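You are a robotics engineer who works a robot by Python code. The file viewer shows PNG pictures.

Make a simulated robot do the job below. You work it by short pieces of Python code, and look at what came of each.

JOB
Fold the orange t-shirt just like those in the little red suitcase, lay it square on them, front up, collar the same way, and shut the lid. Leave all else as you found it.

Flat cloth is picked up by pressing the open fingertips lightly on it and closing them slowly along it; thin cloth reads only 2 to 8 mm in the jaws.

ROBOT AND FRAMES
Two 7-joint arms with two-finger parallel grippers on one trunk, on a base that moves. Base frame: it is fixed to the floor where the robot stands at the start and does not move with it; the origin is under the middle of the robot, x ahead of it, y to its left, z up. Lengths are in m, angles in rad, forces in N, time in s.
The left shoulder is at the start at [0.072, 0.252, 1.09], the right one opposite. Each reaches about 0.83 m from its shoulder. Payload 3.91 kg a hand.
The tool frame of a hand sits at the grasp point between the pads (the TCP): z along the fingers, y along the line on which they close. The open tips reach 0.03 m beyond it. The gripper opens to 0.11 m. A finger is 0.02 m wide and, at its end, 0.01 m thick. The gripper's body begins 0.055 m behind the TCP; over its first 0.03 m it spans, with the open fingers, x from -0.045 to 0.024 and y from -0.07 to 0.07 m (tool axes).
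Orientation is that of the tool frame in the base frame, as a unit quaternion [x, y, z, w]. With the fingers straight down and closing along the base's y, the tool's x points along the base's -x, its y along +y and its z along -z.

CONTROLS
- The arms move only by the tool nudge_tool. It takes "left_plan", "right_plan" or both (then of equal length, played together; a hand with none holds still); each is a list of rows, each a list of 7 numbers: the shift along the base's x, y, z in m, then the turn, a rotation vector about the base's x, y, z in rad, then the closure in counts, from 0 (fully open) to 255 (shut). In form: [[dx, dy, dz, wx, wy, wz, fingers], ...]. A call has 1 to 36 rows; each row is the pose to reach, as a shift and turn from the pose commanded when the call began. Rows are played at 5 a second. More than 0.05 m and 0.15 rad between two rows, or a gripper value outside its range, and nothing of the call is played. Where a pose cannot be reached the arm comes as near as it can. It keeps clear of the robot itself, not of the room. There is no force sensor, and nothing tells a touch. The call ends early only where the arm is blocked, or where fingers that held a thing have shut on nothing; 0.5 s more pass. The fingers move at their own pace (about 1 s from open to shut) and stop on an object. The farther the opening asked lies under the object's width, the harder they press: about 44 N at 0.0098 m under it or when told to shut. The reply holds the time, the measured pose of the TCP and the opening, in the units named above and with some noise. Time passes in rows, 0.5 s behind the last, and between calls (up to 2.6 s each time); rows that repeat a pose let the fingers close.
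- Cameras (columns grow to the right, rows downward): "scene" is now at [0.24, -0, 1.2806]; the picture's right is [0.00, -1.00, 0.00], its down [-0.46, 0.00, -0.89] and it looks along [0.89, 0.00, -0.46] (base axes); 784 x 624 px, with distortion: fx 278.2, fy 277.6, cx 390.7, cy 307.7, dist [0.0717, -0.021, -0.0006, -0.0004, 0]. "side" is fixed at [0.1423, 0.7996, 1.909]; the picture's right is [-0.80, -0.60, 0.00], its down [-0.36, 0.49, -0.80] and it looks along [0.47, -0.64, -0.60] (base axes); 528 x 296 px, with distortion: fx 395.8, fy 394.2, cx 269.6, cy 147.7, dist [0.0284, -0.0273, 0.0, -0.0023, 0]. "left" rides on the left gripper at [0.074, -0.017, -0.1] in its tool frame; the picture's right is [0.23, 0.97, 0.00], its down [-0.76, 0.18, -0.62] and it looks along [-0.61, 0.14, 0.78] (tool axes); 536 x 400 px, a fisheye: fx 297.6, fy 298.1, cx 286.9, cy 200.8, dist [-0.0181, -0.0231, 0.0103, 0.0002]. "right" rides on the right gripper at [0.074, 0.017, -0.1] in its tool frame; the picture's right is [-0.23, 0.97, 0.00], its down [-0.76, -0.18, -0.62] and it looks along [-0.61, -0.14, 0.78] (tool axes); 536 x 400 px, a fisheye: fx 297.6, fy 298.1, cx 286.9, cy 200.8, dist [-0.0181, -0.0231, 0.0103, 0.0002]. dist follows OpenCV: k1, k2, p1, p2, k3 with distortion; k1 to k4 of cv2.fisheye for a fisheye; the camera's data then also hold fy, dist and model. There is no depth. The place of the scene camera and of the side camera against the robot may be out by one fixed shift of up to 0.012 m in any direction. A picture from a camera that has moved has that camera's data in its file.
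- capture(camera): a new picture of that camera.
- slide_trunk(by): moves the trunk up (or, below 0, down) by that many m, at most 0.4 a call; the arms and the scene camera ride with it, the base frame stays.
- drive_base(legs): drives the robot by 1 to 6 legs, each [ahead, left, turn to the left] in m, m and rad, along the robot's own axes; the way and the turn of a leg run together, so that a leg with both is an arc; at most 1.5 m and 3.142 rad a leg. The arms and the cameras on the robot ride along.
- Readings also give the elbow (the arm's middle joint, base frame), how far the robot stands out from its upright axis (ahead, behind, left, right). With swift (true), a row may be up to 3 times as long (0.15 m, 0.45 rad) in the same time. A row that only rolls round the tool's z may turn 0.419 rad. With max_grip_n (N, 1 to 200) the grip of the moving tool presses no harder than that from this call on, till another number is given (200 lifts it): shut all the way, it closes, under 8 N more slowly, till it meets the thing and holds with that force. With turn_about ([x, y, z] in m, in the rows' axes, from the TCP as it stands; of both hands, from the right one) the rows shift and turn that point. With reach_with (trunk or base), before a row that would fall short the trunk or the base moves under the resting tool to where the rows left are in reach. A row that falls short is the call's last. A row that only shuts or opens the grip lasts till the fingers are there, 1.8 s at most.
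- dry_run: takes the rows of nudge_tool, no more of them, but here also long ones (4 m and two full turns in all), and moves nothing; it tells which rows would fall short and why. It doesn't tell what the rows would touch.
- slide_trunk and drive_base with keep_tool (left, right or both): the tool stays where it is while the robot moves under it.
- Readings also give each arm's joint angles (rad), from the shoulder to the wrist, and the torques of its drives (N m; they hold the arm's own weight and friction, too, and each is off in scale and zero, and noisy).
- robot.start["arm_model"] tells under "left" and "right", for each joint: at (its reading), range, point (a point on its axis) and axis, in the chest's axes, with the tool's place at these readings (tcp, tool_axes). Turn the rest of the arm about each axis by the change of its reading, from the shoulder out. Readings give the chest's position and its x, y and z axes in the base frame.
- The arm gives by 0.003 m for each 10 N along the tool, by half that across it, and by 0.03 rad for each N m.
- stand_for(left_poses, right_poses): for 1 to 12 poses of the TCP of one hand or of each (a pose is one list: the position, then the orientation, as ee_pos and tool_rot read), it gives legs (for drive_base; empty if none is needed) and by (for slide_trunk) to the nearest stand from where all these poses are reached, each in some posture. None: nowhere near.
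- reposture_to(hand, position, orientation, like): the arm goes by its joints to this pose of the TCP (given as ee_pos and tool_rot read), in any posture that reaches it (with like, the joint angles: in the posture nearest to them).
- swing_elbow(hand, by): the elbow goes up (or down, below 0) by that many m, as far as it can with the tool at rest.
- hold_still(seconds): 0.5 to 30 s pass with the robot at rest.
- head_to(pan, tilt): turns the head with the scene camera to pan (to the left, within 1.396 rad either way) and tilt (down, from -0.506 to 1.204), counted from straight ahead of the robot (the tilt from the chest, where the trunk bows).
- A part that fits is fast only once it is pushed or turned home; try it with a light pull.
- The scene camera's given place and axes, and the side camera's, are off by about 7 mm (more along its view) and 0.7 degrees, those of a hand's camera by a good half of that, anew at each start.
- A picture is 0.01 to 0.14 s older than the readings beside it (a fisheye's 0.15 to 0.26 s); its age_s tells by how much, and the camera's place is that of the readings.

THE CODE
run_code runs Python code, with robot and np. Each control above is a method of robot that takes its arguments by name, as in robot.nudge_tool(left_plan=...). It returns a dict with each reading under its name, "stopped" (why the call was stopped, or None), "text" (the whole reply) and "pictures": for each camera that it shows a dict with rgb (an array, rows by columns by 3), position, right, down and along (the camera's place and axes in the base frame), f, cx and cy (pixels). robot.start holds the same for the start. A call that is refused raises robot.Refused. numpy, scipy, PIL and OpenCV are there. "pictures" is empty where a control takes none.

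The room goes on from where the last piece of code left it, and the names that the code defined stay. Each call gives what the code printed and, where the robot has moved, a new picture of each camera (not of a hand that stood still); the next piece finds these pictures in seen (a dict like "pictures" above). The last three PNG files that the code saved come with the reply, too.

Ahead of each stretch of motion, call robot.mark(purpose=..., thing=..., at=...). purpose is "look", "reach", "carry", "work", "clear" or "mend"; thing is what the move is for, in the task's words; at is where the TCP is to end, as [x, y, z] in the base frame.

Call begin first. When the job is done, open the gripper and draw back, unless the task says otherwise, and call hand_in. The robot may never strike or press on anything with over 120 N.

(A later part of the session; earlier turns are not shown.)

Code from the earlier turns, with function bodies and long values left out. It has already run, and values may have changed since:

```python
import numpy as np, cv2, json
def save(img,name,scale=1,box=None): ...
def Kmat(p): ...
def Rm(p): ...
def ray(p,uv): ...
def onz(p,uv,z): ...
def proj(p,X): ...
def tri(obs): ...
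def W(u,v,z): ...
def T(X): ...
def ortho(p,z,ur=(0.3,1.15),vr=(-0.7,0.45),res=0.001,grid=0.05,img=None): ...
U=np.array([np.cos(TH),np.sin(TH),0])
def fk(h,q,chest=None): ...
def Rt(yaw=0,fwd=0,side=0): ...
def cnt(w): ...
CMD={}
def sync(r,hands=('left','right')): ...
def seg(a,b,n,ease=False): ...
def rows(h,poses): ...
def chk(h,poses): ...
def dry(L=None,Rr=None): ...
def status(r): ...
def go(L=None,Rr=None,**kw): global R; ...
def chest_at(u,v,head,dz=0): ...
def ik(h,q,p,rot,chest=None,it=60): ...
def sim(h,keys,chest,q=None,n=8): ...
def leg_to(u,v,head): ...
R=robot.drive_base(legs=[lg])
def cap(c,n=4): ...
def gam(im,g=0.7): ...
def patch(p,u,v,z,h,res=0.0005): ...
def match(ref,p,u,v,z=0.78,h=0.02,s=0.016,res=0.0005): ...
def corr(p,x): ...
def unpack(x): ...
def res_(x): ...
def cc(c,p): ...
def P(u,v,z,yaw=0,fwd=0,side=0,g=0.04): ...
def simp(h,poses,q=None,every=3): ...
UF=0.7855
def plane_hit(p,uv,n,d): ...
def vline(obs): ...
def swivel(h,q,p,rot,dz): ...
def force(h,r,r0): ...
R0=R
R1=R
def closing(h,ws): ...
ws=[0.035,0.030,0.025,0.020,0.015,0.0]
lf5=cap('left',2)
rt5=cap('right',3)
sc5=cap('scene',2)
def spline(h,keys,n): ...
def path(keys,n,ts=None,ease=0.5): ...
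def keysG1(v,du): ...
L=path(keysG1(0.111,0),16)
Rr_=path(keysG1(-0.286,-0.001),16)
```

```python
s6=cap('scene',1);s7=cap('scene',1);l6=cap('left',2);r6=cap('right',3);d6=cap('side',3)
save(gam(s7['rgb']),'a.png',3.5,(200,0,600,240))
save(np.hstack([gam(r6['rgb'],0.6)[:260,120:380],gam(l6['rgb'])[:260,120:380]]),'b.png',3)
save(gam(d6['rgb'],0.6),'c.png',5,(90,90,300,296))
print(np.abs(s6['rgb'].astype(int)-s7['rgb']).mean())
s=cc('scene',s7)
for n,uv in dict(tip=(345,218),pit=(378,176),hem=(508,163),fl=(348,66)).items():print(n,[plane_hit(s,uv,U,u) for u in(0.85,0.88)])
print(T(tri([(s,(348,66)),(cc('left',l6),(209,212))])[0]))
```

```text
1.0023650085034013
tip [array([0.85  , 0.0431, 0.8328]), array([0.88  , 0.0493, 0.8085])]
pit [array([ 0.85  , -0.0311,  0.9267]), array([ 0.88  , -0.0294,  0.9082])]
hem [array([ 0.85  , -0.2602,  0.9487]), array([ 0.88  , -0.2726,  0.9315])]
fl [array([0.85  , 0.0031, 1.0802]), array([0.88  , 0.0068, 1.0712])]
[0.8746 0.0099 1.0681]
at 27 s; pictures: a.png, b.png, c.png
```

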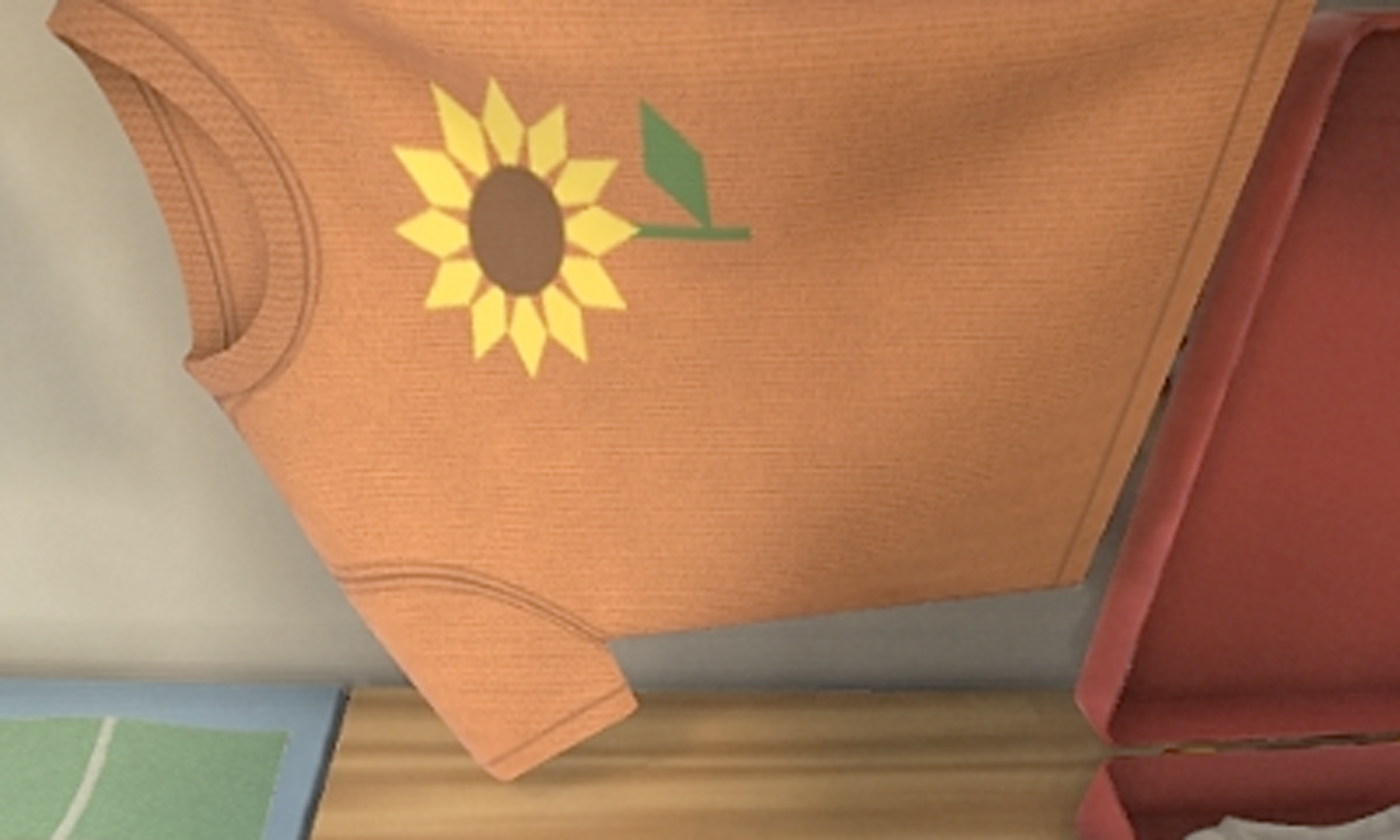

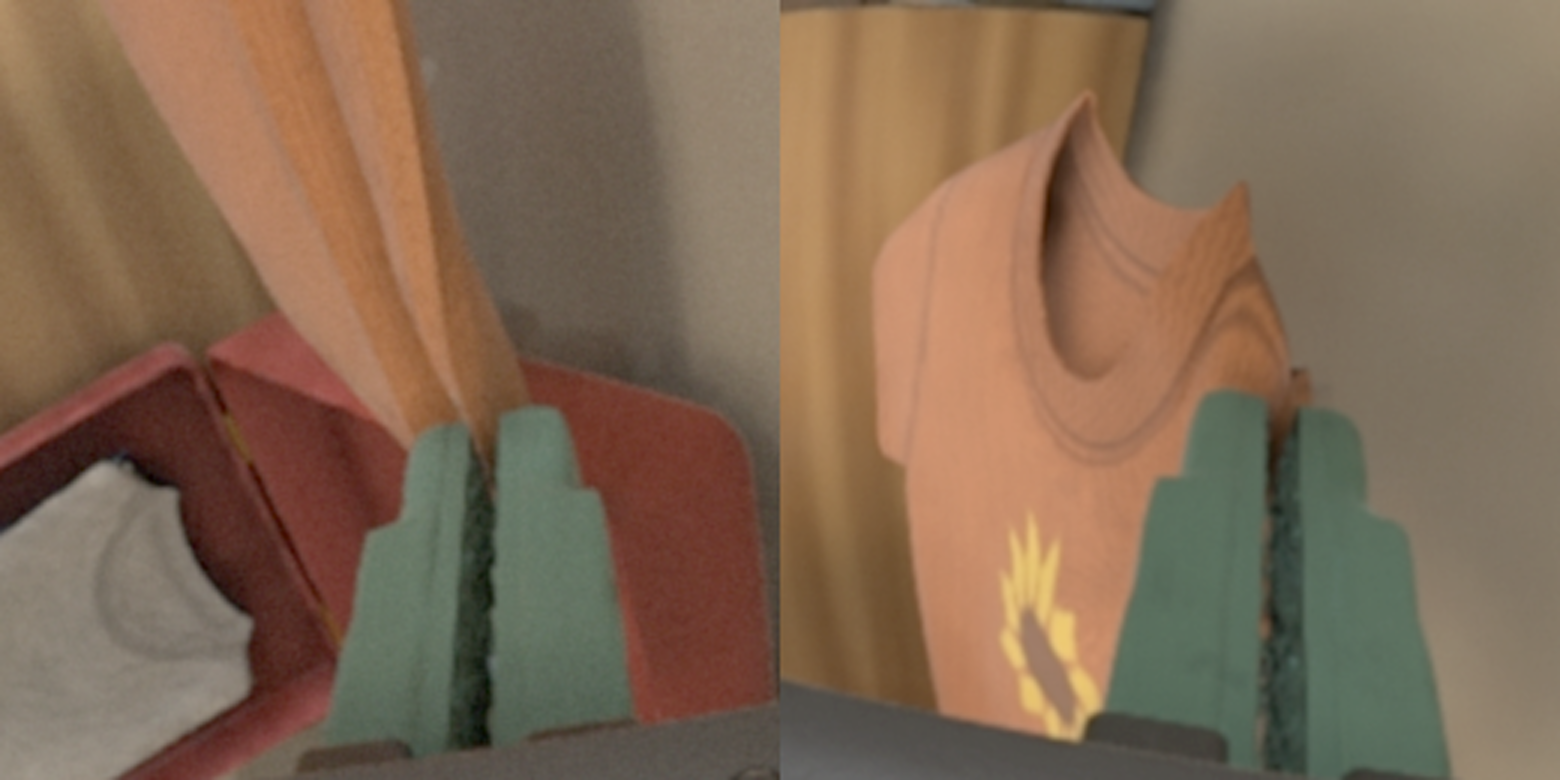

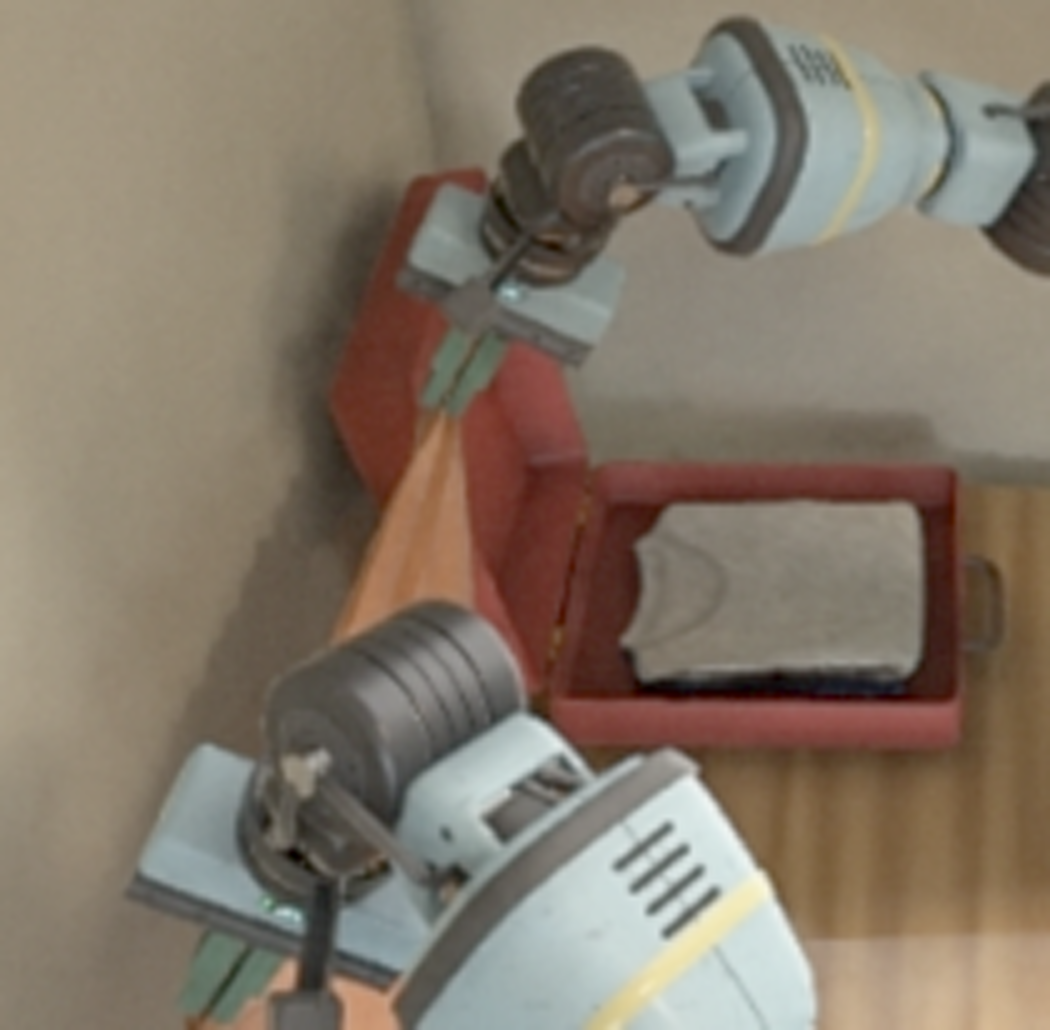

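```python
def keysLD(v,dv):
    return [(0.86,v,1.18,-90,30,0,0),(0.825,v+dv,1.145,-90,29,0,0),(0.76,v+dv,1.085,-90,26,0,0),(0.68,v+dv,1.005,-90,21,0,0),(0.60,v+dv,0.92,-90,16,0,0),(0.545,v+dv,0.855,-90,12,0,0),(0.512,v+dv,0.823,-90,10,0,0)]
LL=path(keysLD(0.131,0.001),24);RR=path(keysLD(-0.266,-0.002),24)
print(chk('left',LL),chk('right',RR),dry(LL,RR)['text'])
robot.mark(purpose="work",thing="orange t-shirt",at=LL[-1][0].tolist())
go(LL[:12],RR[:12])
simp('right',RR[12:]);
```

```text
[0.026 0.02 ] [0.026 0.021] every row is in reach
t 30.2 stopped None
left T [0.6791 0.1318 1.0042] err mm [-0.6 -0.2 -0.6] rot err 0.004 open 0.0034 elbow [0.478  0.4065 1.135 ]
   q [2.255, 0.775, -1.484, 1.972, 1.41, -1.576, -0.382] tau [19.56, -1.12, 8.38, -1.1, -0.3, 0.0, 0.21]
right T [ 0.6793 -0.2671  1.0049] err mm [-0.5  0.9  0.1] rot err 0.002 open 0.0034 elbow [ 0.454  -0.5333  1.1809]
   q [2.491, 0.82, -1.772, 1.981, -1.628, 1.396, -0.407] tau [13.96, -3.98, 11.26, -1.3, -0.12, 0.16, 0.07]
["left joints allow a turn about the tool's z of: [2.618, -3.316]", "right joints allow a turn about the tool's z of: [3.316, -2.443]"]
right 2 [ 0.627 -0.268  0.949] q [ 2.43  0.89 -1.83  2.18 -1.7   1.37 -0.27] err 0.0000 elbow [ 0.45 -0.55  1.16]
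right 5 [ 0.58  -0.268  0.896] q [ 2.35  0.92 -1.89  2.32 -1.8   1.33 -0.15] err 0.0000 elbow [ 0.44 -0.56  1.14]
right 8 [ 0.542 -0.268  0.852] q [ 2.26  0.93 -1.96  2.4  -1.91  1.31 -0.05] err 0.0000 elbow [ 0.44 -0.56  1.12]
right 11 [ 0.512 -0.268  0.823] q [ 2.19  0.93 -2.01  2.46 -2.01  1.3   0.02] err 0.0000 elbow [ 0.44 -0.56  1.1 ]
at 30 s; pictures: scene, right, left, side
```

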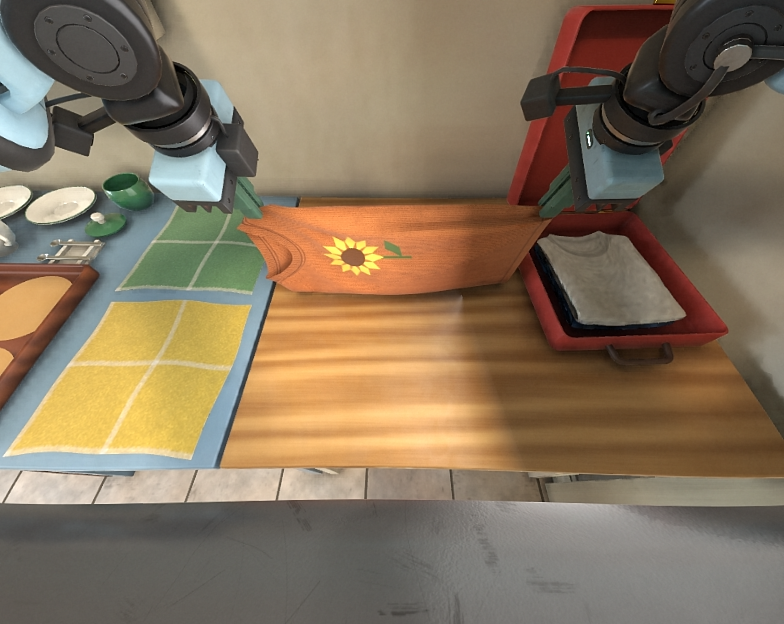

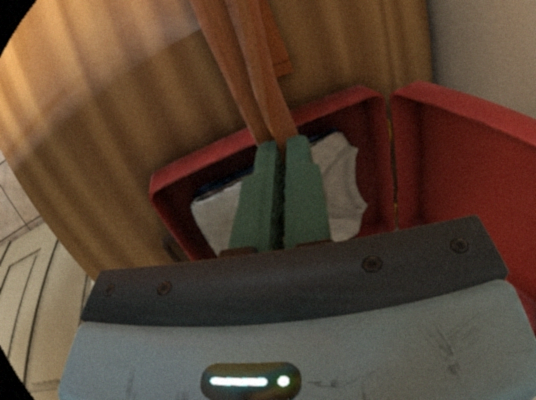

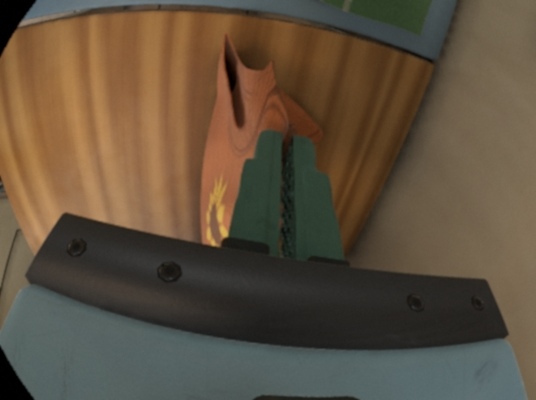

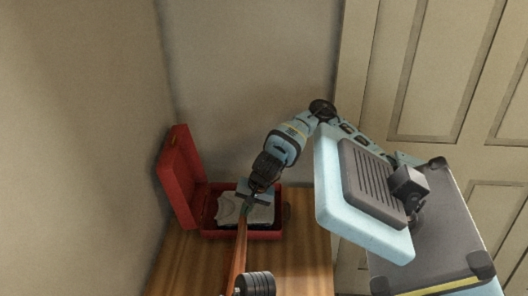

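```python
R=robot.swing_elbow(hand='right',by=0.08);status(R)
q=simp('right',RR[12:])
d=dry(LL[12:],RR[12:])['text'];print(d)
if d.startswith('every') and T(fk('right',q)[2][3])[1]>-0.545:
    go(LL[12:],RR[12:])
```

```text
t 33.3 stopped None
left T [0.6794 0.1314 1.0045] err mm [-0.3 -0.6 -0.3] rot err 0.004 open 0.0034 elbow [0.4784 0.4051 1.134 ]
   q [2.26, 0.773, -1.48, 1.97, 1.414, -1.58, -0.384] tau [20.19, -0.28, 8.56, -0.62, -0.38, 0.07, 0.14]
right T [ 0.6802 -0.2679  1.0044] err mm [ 0.4  0.1 -0.4] rot err 0.002 open 0.0034 elbow [ 0.4319 -0.5049  1.2639]
   q [2.862, 0.695, -2.244, 1.979, -1.435, 1.084, -0.422] tau [13.48, -4.24, 10.22, -2.66, -0.22, 0.13, 0.12]
right 2 [ 0.627 -0.268  0.949] q [ 2.84  0.73 -2.31  2.18 -1.55  1.03 -0.25] err 0.0000 elbow [ 0.43 -0.52  1.25]
right 5 [ 0.58  -0.268  0.896] q [ 2.77  0.74 -2.38  2.32 -1.7   0.99 -0.08] err 0.0000 elbow [ 0.44 -0.52  1.23]
right 8 [ 0.542 -0.268  0.852] q [ 2.67  0.73 -2.43  2.4  -1.85  0.97  0.07] err 0.0000 elbow [ 0.45 -0.52  1.21]
right 11 [ 0.512 -0.268  0.823] q [ 2.59  0.72 -2.46  2.46 -1.98  0.97  0.18] err 0.0000 elbow [ 0.46 -0.52  1.19]
every row is in reach
t 36.2 stopped None
left T [0.5116 0.1324 0.8232] err mm [-0.4  0.4  0.2] rot err 0.004 open 0.0031 elbow [0.4481 0.4375 1.0482]
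   q [1.932, 0.902, -1.716, 2.449, 1.112, -1.477, 0.01] tau [14.23, 1.47, 6.24, 2.35, 0.15, -0.02, 0.11]
right T [ 0.512  -0.2678  0.823 ] err mm [0.  0.2 0. ] rot err 0.005 open 0.0034 elbow [ 0.4497 -0.5518  1.128 ]
   q [2.34, 0.887, -2.168, 2.461, -1.99, 1.203, 0.066] tau [10.8, -3.05, 7.83, 1.0, 0.33, 0.15, 0.1]
["left joints allow a turn about the tool's z of: [3.142, -3.142]", "right joints allow a turn about the tool's z of: [2.967, -3.142]"]
at 36 s; pictures: scene, right, left, side
```

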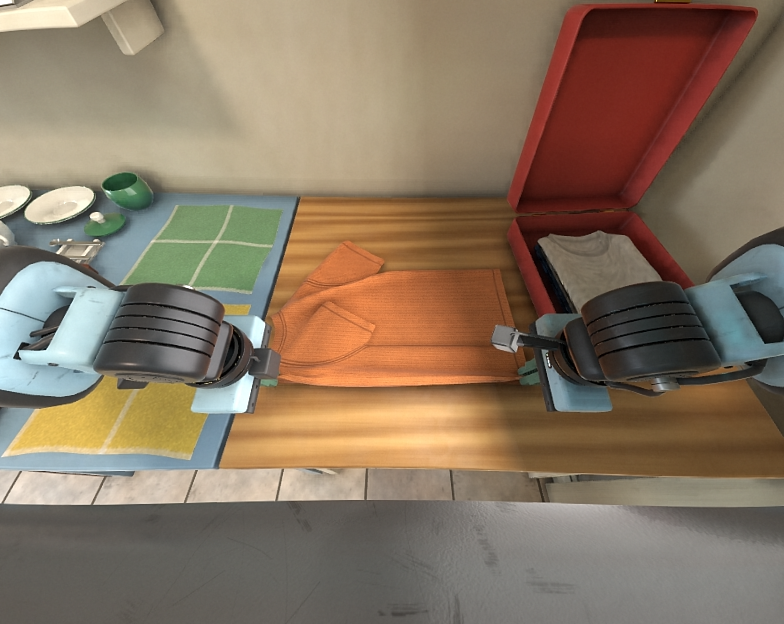

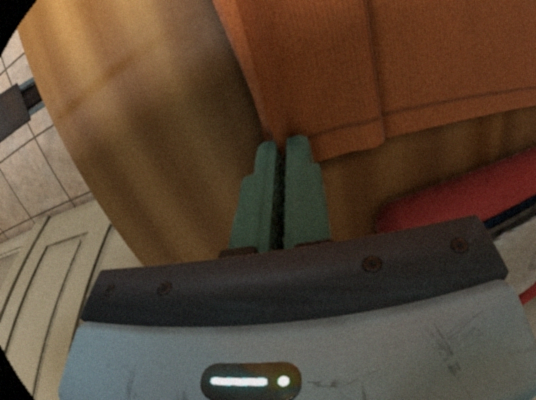

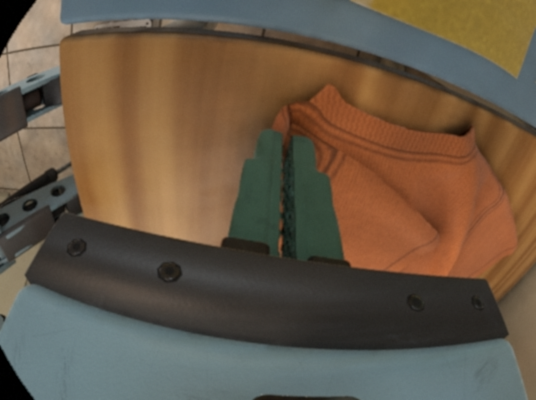

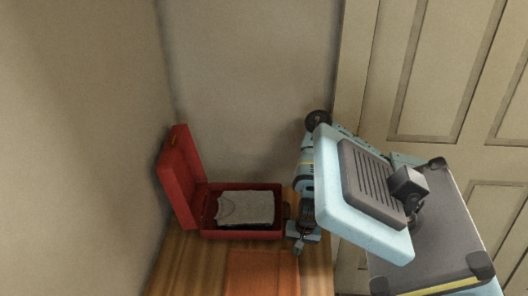

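```python
ZT=0.785
def top(n=2,z=ZT,name='a.png',**k):
    p=cap('scene',n);kw=dict(ur=(0.42,0.92),vr=(-0.36,0.24),res=0.0005,grid=0.02);kw.update(k)
    save(gam(ortho(cc('scene',p),z,**kw),0.8),name);return p
s8=top()
l8=cap('left',2);r8=cap('right',3)
save(np.hstack([gam(r8['rgb'],0.6)[:260,150:536],gam(l8['rgb'])[:260,200:536]]),'b.png',2.2)
```

```text
at 36 s; pictures: a.png, b.png
```

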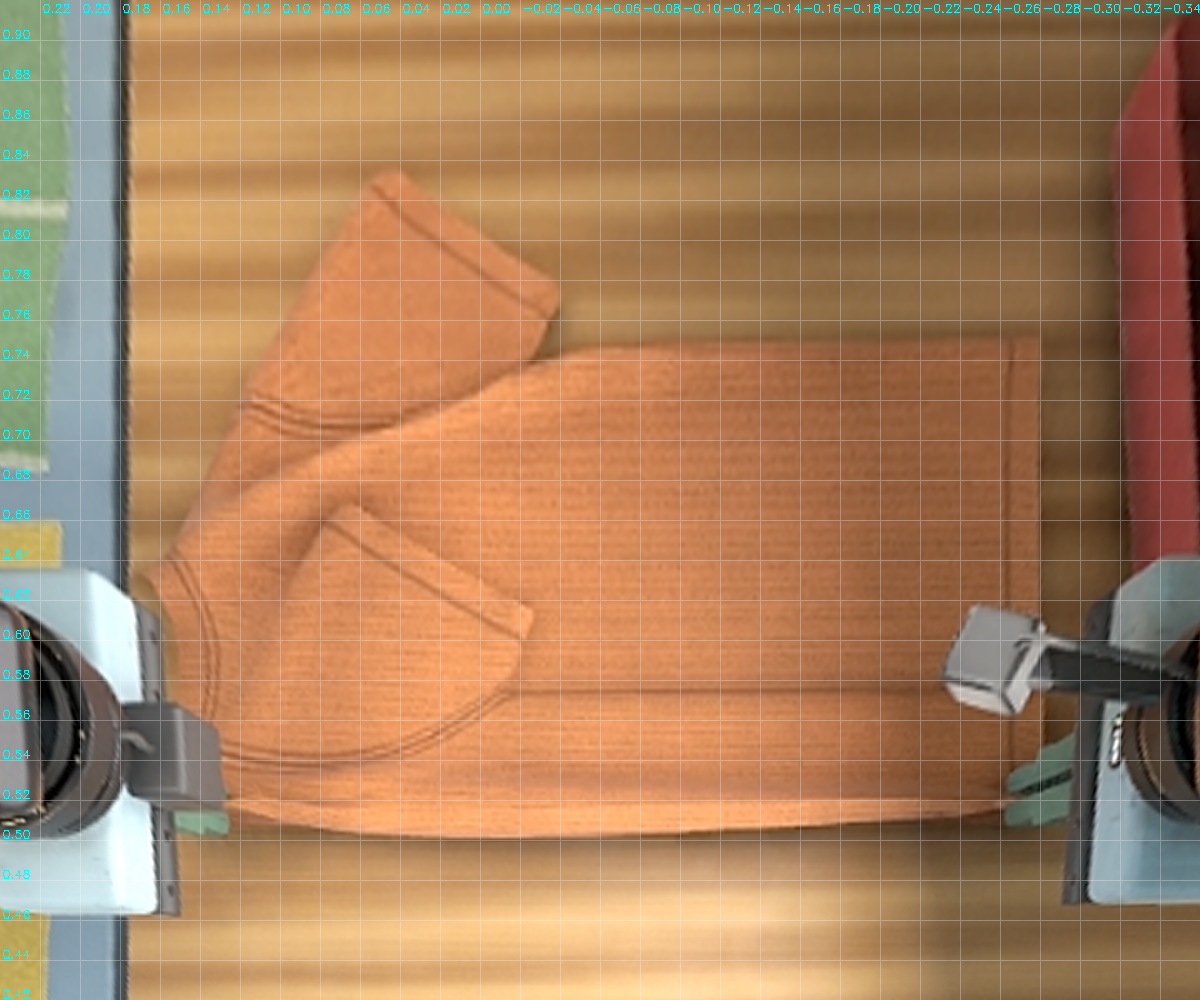

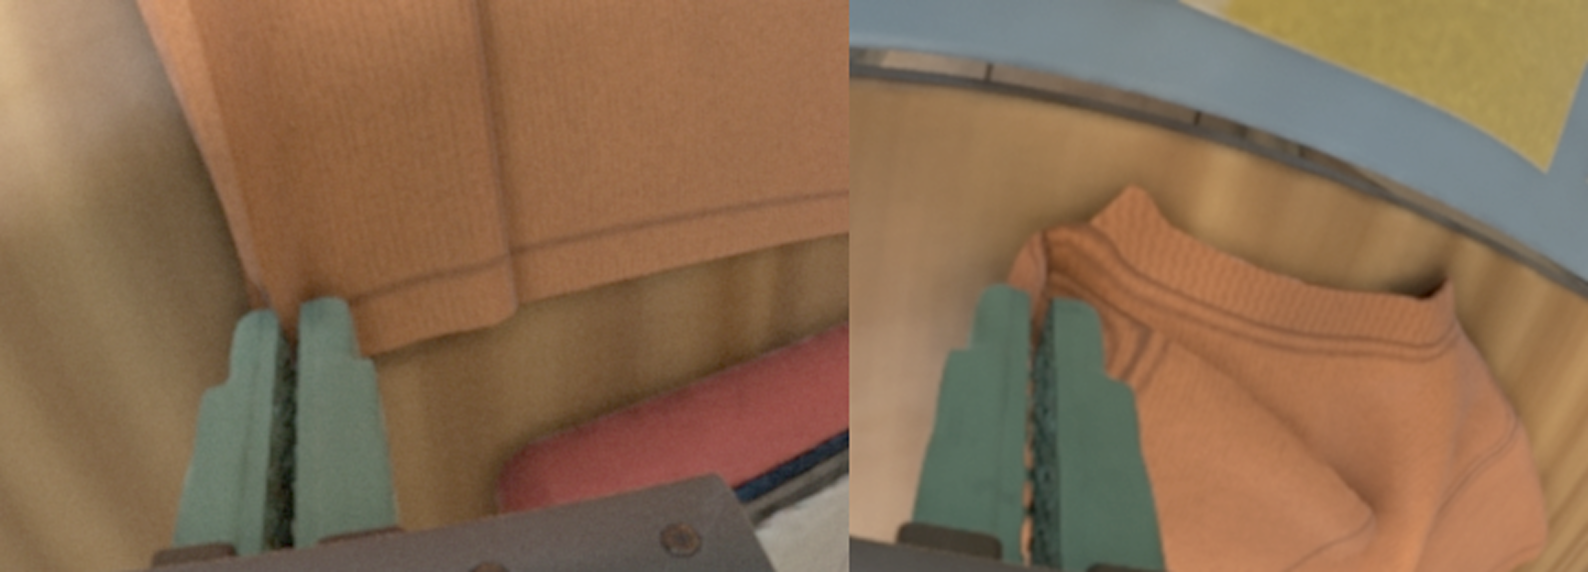

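```python
L=seg(CMD['left'],P(0.489,0.132,0.823,-90,3,0,0),5,True);Rr_=seg(CMD['right'],P(0.489,-0.268,0.823,-90,3,0,0),5,True)
d=dry(L,Rr_)['text'];print(d)
if d.startswith('every'):
    robot.mark(purpose="work",thing="orange t-shirt",at=L[-1][0].tolist())
    go(L,Rr_);s9=top()
```

```text
every row is in reach
t 37.7 stopped None
left T [0.4886 0.1314 0.8232] err mm [-0.4 -0.6  0.2] rot err 0.007 open 0.0031 elbow [0.4487 0.4368 1.0471]
   q [1.927, 0.901, -1.698, 2.447, 1.248, -1.489, -0.005] tau [15.17, 1.87, 5.78, 2.32, 0.19, -0.11, 0.17]
right T [ 0.4891 -0.2672  0.8231] err mm [0.1 0.8 0.1] rot err 0.006 open 0.0034 elbow [ 0.4497 -0.5518  1.128 ]
   q [2.339, 0.888, -2.154, 2.463, -1.85, 1.21, 0.016] tau [10.57, -3.35, 8.1, 1.05, 0.33, 0.26, 0.13]
["left joints allow a turn about the tool's z of: [3.142, -3.142]", "right joints allow a turn about the tool's z of: [2.967, -3.142]"]
at 38 s; pictures: scene, right, left, side, a.png
```

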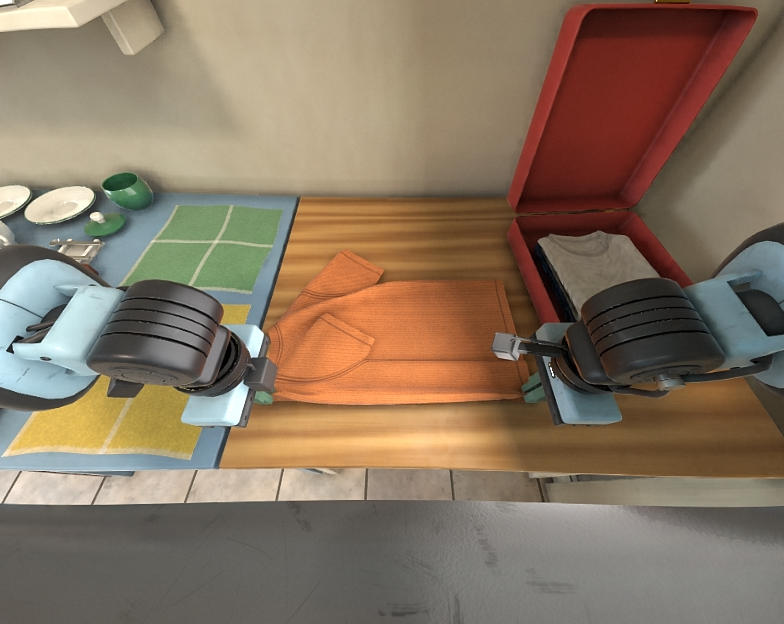

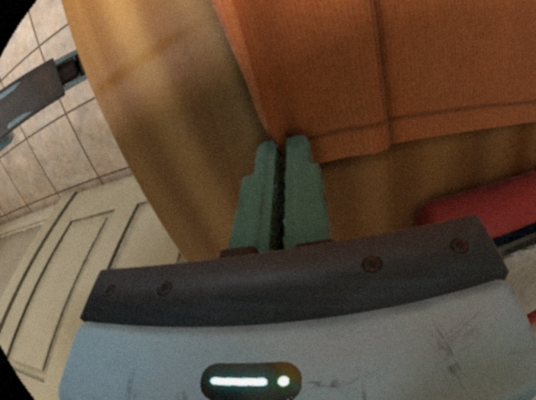

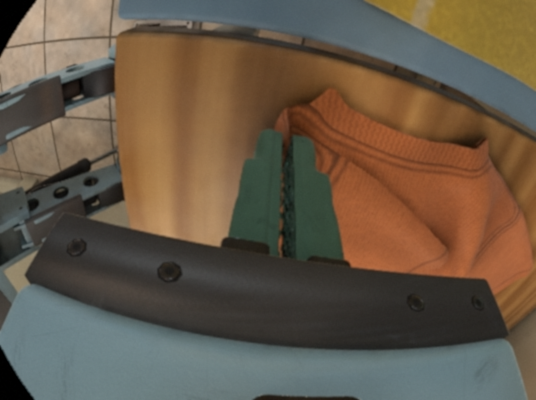

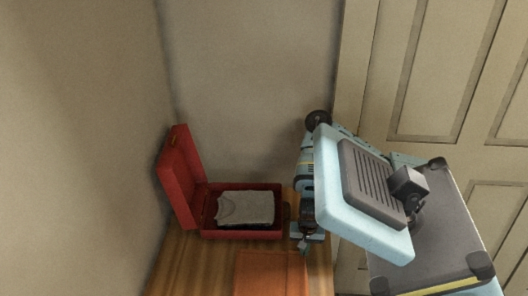

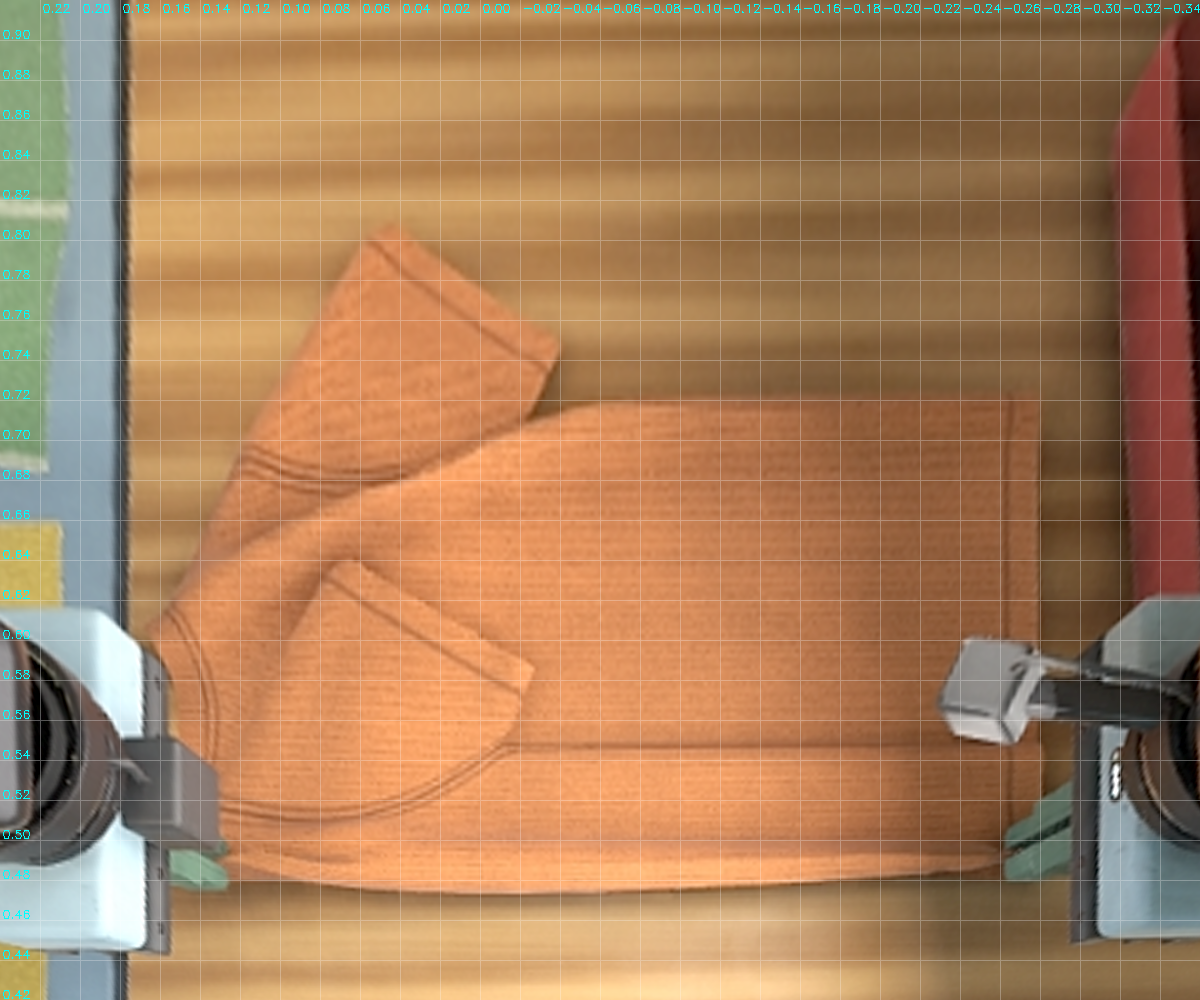

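```python
robot.mark(purpose="clear",thing="orange t-shirt",at=W(0.487,0.132,0.86).tolist())
L=[P(0.489,0.132,0.823,-90,3,0,0.024)]+seg(P(0.489,0.132,0.823,-90,3,0,0.024),P(0.489,0.132,0.86,-90,2,0,0.024),3)
Rr_=[P(0.489,-0.268,0.823,-90,3,0,0.024)]+seg(P(0.489,-0.268,0.823,-90,3,0,0.024),P(0.492,-0.266,0.86,-90,2,0,0.024),3)
L+=path([(0.489,0.132,0.86,-90,2,0,0.024),(0.56,0.11,0.89,-90,0,0,0.03),(0.70,0.06,0.885,-90,0,0,0.03),(0.77,0.037,0.855,-90,0,0,0.03)],11)
Rr_+=path([(0.492,-0.266,0.86,-90,2,0,0.024),(0.55,-0.262,0.885,-90,0,0,0.024),(0.65,-0.264,0.88,-90,0,0,0.024),(0.706,-0.266,0.855,-90,0,0,0.024)],11)
d=dry(L,Rr_)['text'];print(d,chk('left',L))
if d.startswith('every'):
    go(L[:4],Rr_[:4])
    robot.mark(purpose="reach",thing="orange t-shirt",at=L[-1][0].tolist())
    go(L[4:],Rr_[4:]);s9=top()
    l9=cap('left',2);r9=cap('right',3)
    a=gam(ortho(cc('left',l9),0.787,ur=(0.6,0.86),vr=(-0.08,0.18),res=0.0004,grid=0.02));b=gam(ortho(cc('right',r9),0.785,ur=(0.52,0.78),vr=(-0.38,-0.12),res=0.0004,grid=0.02))
    save(np.hstack([a[:650],b[:650]]),'b.png')
```

```text
every row is in reach [0.036 0.013]
t 39.3 stopped None
left T [0.4883 0.1315 0.86  ] err mm [-0.7 -0.5  0. ] rot err 0.002 open 0.0242 elbow [0.451  0.4382 1.0681]
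   q [2.011, 0.906, -1.644, 2.468, 1.388, -1.525, -0.003] tau [14.85, 0.08, 6.35, 1.47, 0.05, 0.06, 0.1]
right T [ 0.4922 -0.266   0.8604] err mm [0.2 0.  0.4] rot err 0.005 open 0.0242 elbow [ 0.4424 -0.5541  1.1511]
   q [2.431, 0.902, -2.101, 2.464, -1.684, 1.244, -0.042] tau [10.45, -3.83, 9.02, 0.34, 0.28, 0.09, 0.14]
["left joints allow a turn about the tool's z of: [2.967, -2.967]", "right joints allow a turn about the tool's z of: [2.967, -2.967]"]
t 42.0 stopped None
left T [0.7697 0.0371 0.8549] err mm [-0.3  0.1 -0.1] rot err 0.005 open 0.0295 elbow [0.5514 0.2526 1.0661]
   q [2.028, 0.267, -1.588, 1.138, 1.525, -1.51, -0.698] tau [25.79, -0.06, 6.93, 0.78, 0.02, 0.16, 0.18]
right T [ 0.7059 -0.2657  0.8556] err mm [-0.1  0.3  0.6] rot err 0.002 open 0.0242 elbow [ 0.5052 -0.4826  1.1349]
   q [2.302, 0.627, -1.998, 1.611, -1.414, 1.257, -0.649] tau [17.46, -2.6, 10.75, -0.55, 0.18, 0.07, 0.19]
["left joints allow a turn about the tool's z of: [2.269, -3.665]", "right joints allow a turn about the tool's z of: [3.84, -2.269]"]
at 42 s; pictures: scene, right, left, side, a.png, b.png
```

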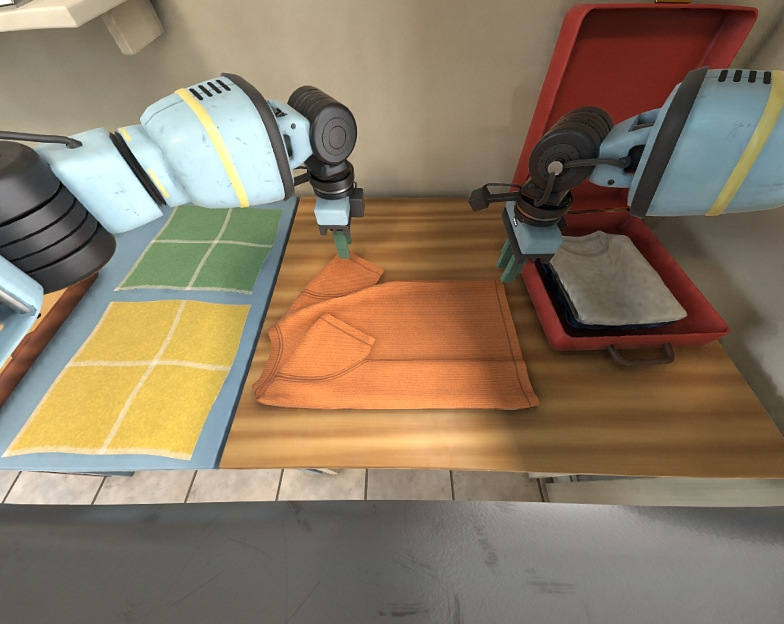

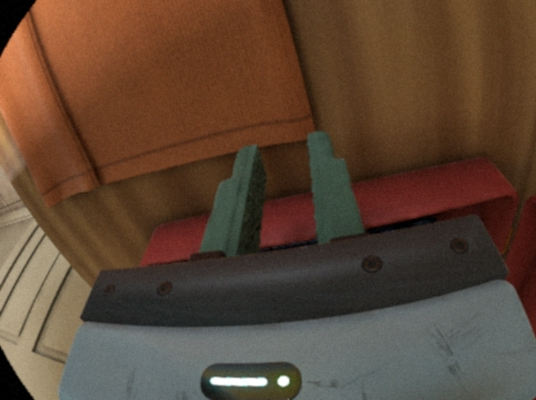

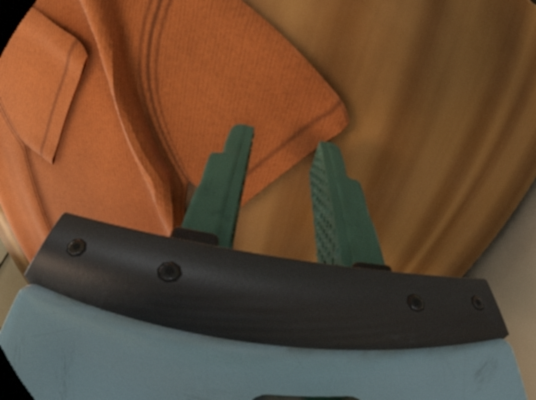

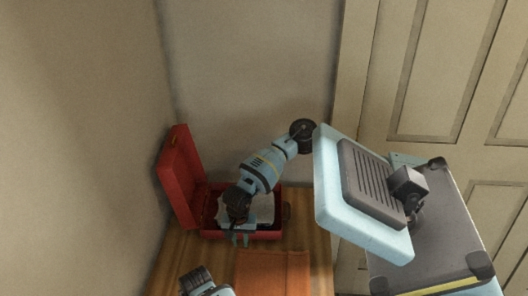

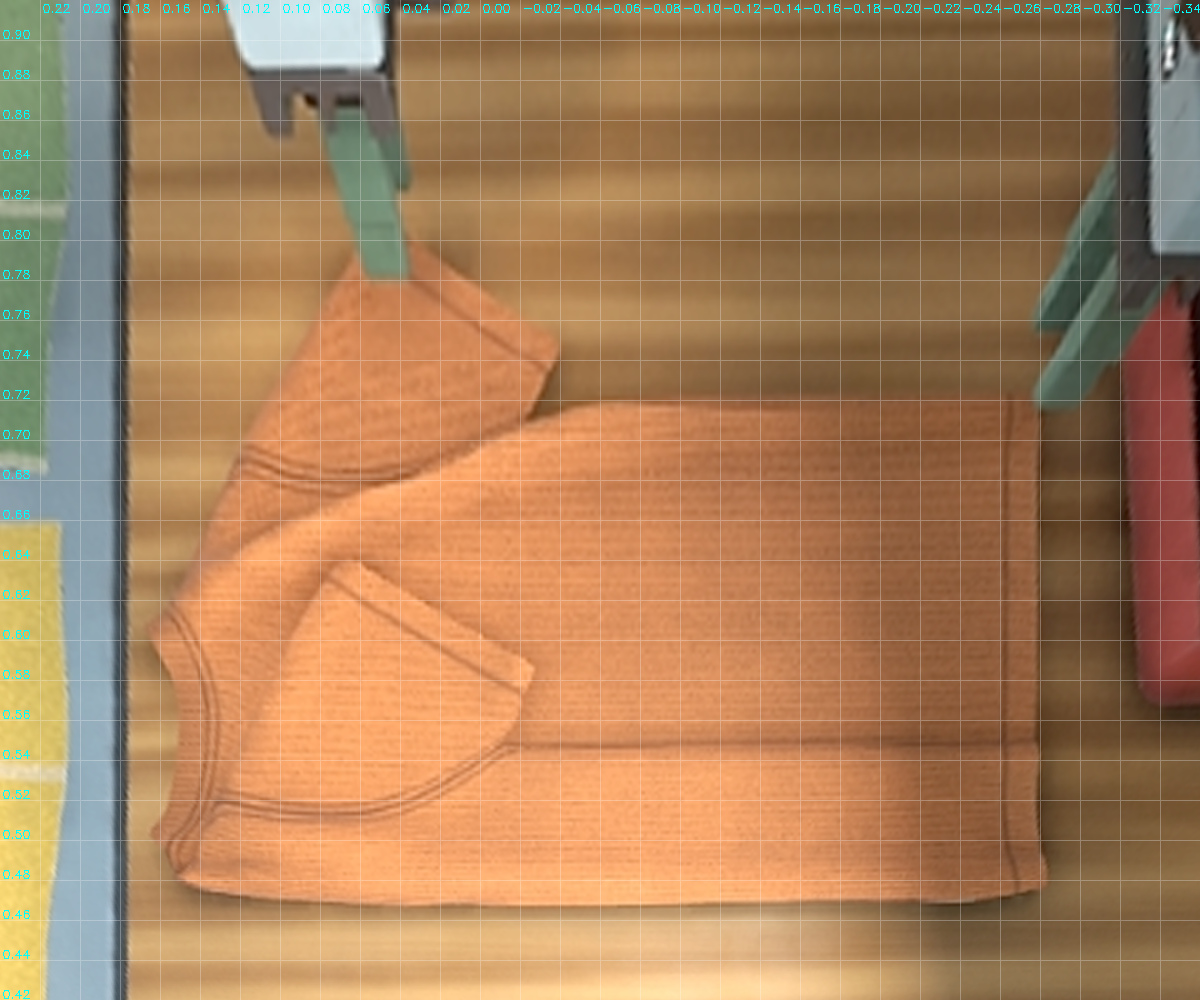

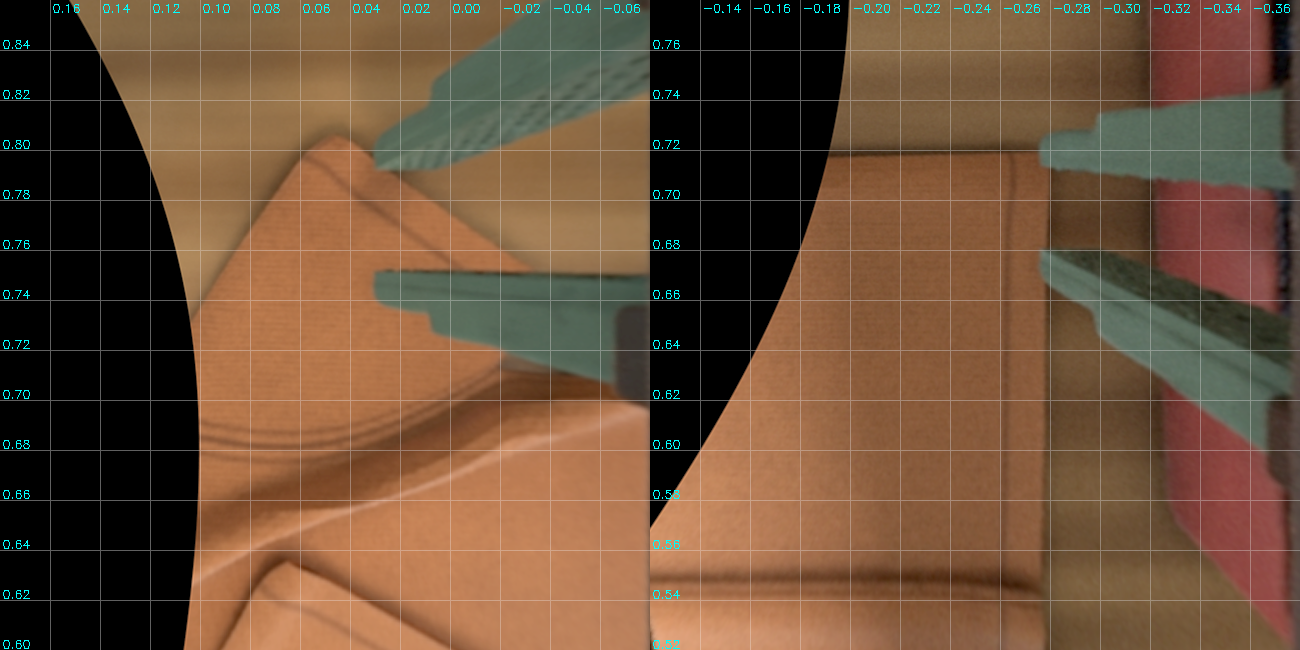

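```python
robot.mark(purpose="reach",thing="orange t-shirt",at=W(0.772,0.041,0.815).tolist())
go(seg(CMD['left'],P(0.772,0.041,0.8115,-90,g=0.03),4,True),seg(CMD['right'],P(0.704,-0.265,0.8115,-90,g=0.024),4,True))
robot.mark(purpose="work",thing="orange t-shirt",at=W(0.78,0.05,0.835).tolist())
go(closing('left',[0.025,0.020,0.015,0.0]),closing('right',[0.020,0.016,0.0125,0.0]))
go(seg(CMD['left'],P(0.791,0.052,0.832,-90,g=0),4,True),seg(CMD['right'],P(0.706,-0.265,0.824,-90,g=0),4,True))
s10=top()
```

```text
t 43.2 stopped None
left T [0.7719 0.0405 0.8151] err mm [-0.1 -0.5  3.6] rot err 0.003 open 0.0295 elbow [0.5495 0.2501 1.043 ]
   q [1.965, 0.258, -1.6, 1.103, 1.48, -1.452, -0.721] tau [21.73, -0.46, 5.25, 0.16, -0.03, 0.13, 0.18]
right T [ 0.704  -0.2644  0.8147] err mm [0.  0.6 3.2] rot err 0.006 open 0.0242 elbow [ 0.5112 -0.477   1.118 ]
   q [2.25, 0.604, -2.046, 1.592, -1.452, 1.176, -0.637] tau [14.67, -3.14, 8.31, 0.2, 0.49, -0.04, 0.16]
["left joints allow a turn about the tool's z of: [2.269, -3.665]", "right joints allow a turn about the tool's z of: [3.665, -2.269]"]
t 45.1 stopped None
left T [0.7724 0.0407 0.815 ] err mm [ 0.4 -0.3  3.5] rot err 0.003 open 0.0019 elbow [0.5495 0.2501 1.043 ]
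   q [1.963, 0.258, -1.597, 1.1, 1.48, -1.454, -0.724] tau [21.46, -0.96, 4.85, 0.25, 0.05, 0.07, 0.07]
right T [ 0.7036 -0.2642  0.8148] err mm [-0.4  0.8  3.3] rot err 0.005 open 0.0 elbow [ 0.5112 -0.477   1.118 ]
   q [2.25, 0.604, -2.046, 1.593, -1.452, 1.18, -0.63] tau [15.1, -2.88, 8.45, 0.12, 0.36, -0.02, 0.16]
["left joints allow a turn about the tool's z of: [2.269, -3.665]", "right joints allow a turn about the tool's z of: [3.665, -2.269]"]
t 46.4 stopped None
left T [0.7906 0.0522 0.8319] err mm [-0.4  0.2 -0.1] rot err 0.006 open 0.0019 elbow [0.5516 0.2439 1.0549]
   q [2.0, 0.239, -1.606, 1.005, 1.522, -1.47, -0.803] tau [27.81, -0.57, 6.66, 0.68, -0.08, 0.11, 0.17]
right T [ 0.7058 -0.2644  0.8246] err mm [-0.2  0.6  0.6] rot err 0.002 open 0.0 elbow [ 0.5098 -0.4772  1.1229]
   q [2.262, 0.606, -2.035, 1.592, -1.438, 1.197, -0.639] tau [17.99, -3.04, 10.86, -0.69, 0.33, 0.14, 0.06]
["left joints allow a turn about the tool's z of: [2.094, -3.84]", "right joints allow a turn about the tool's z of: [3.665, -2.269]"]
at 46 s; pictures: scene, right, left, side, a.png
```

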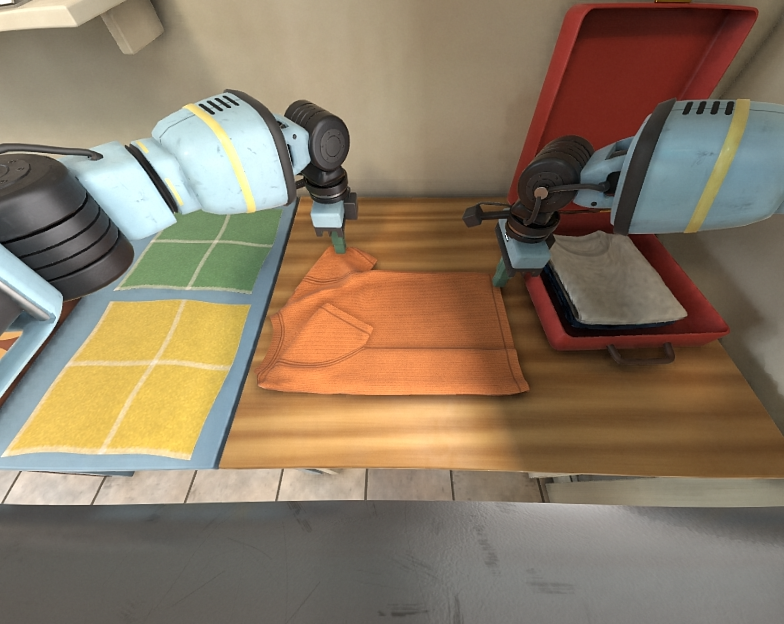

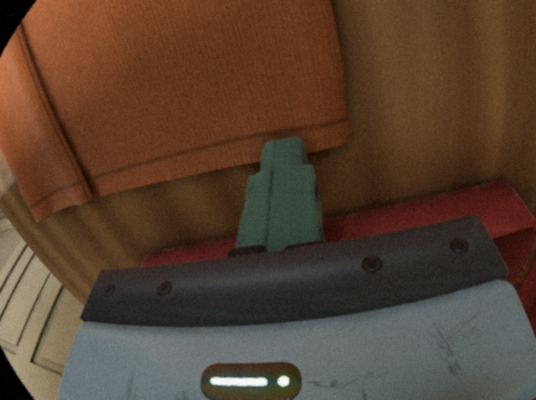

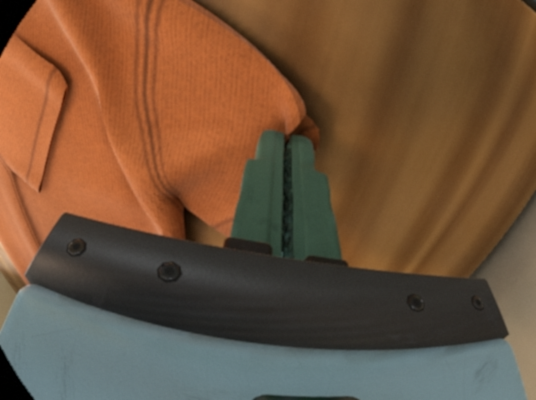

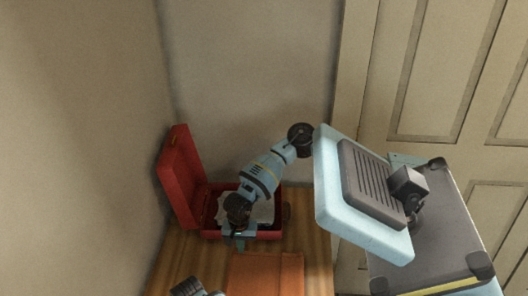

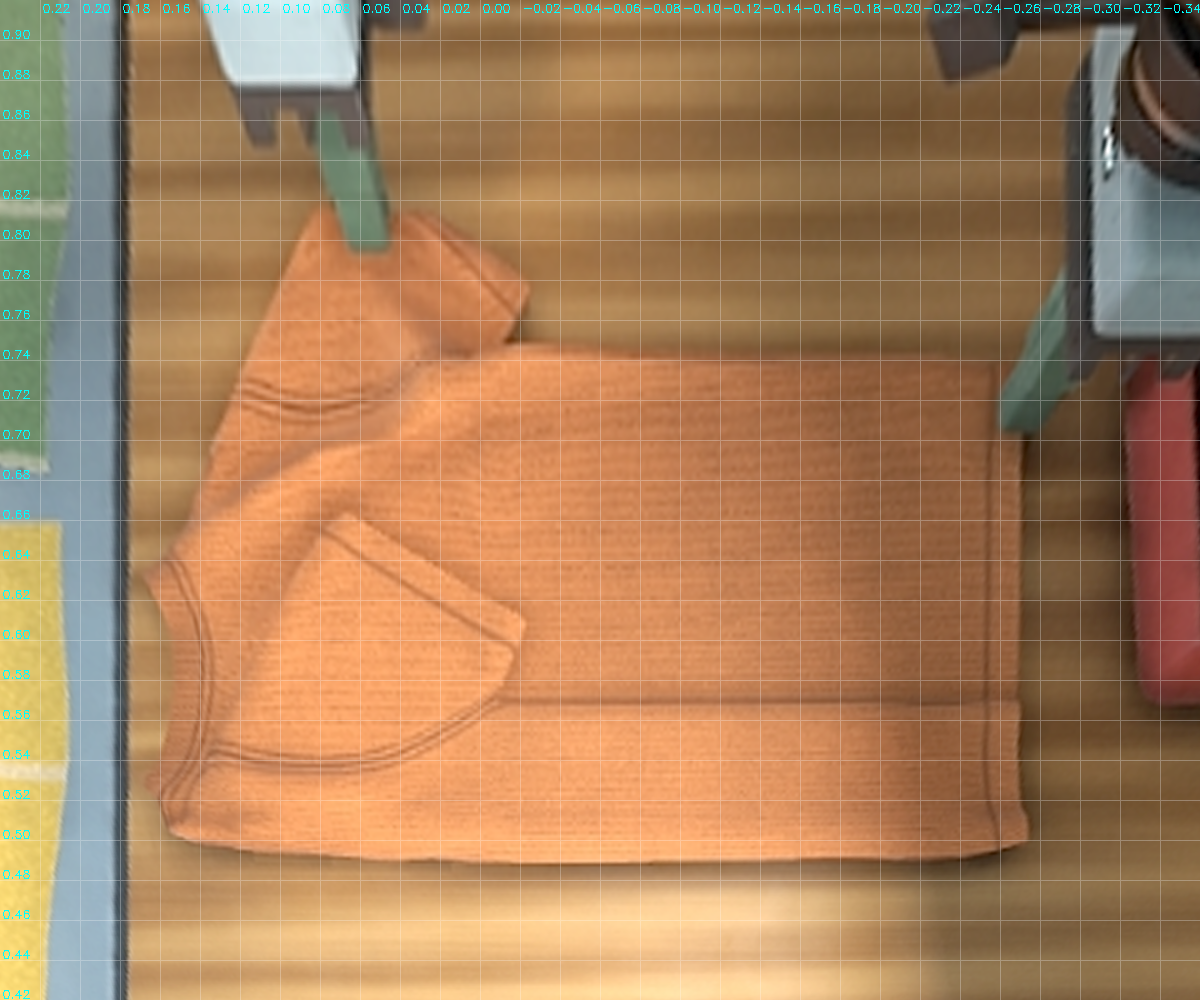

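```python
robot.mark(purpose="mend",thing="orange t-shirt",at=W(0.712,-0.255,0.815).tolist())
Rr_=[P(0.709,-0.260,0.827,-90,g=0.034),P(0.712,-0.255,0.827,-90,g=0.034),P(0.712,-0.255,0.824,-90,g=0.034)]+seg(P(0.712,-0.255,0.824,-90,g=0.034),P(0.712,-0.255,0.8105,-90,g=0.034),2)
go(None,Rr_)
ra=R['pictures']['right']
ws=[0.0305,0.027,0.0235,0.020,0.0165,0.013,0.0]
go(None,[P(0.712-0.35*(0.034-w),-0.255,0.8105,-90,g=w) for w in ws])
rb=cap('right',2)
save(np.hstack([gam(ra['rgb'],0.55)[40:260,140:420],gam(rb['rgb'],0.55)[40:260,140:420]]),'b.png',2.8)
l10=cap('left',2);save(gam(l10['rgb'])[60:260,180:400],'c.png',4)
s10=top()
```

```text
t 47.9 stopped None
left T [0.7902 0.0521 0.8327] err mm [-0.8  0.1  0.7] rot err 0.004 open 0.0019 elbow [0.5516 0.2439 1.0549]
   q [2.0, 0.237, -1.606, 1.005, 1.522, -1.47, -0.803] tau [26.16, -0.06, 6.38, 0.15, -0.05, 0.15, 0.17]
right T [ 0.7127 -0.2546  0.8149] err mm [0.7 0.4 4.4] rot err 0.006 open 0.0341 elbow [ 0.5167 -0.4663  1.1149]
   q [2.232, 0.567, -2.028, 1.546, -1.445, 1.187, -0.641] tau [13.88, -3.28, 8.01, -0.54, 0.15, -0.19, 0.1]
["right joints allow a turn about the tool's z of: [3.665, -2.269]"]
Traceback (most recent call last):
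  File "code28", line 5, in <module>
    ra=R['pictures']['right']
       ~~~~~~~~~~~~~^^^^^^^^^
KeyError: 'right'
at 48 s; pictures: scene, right, side
```

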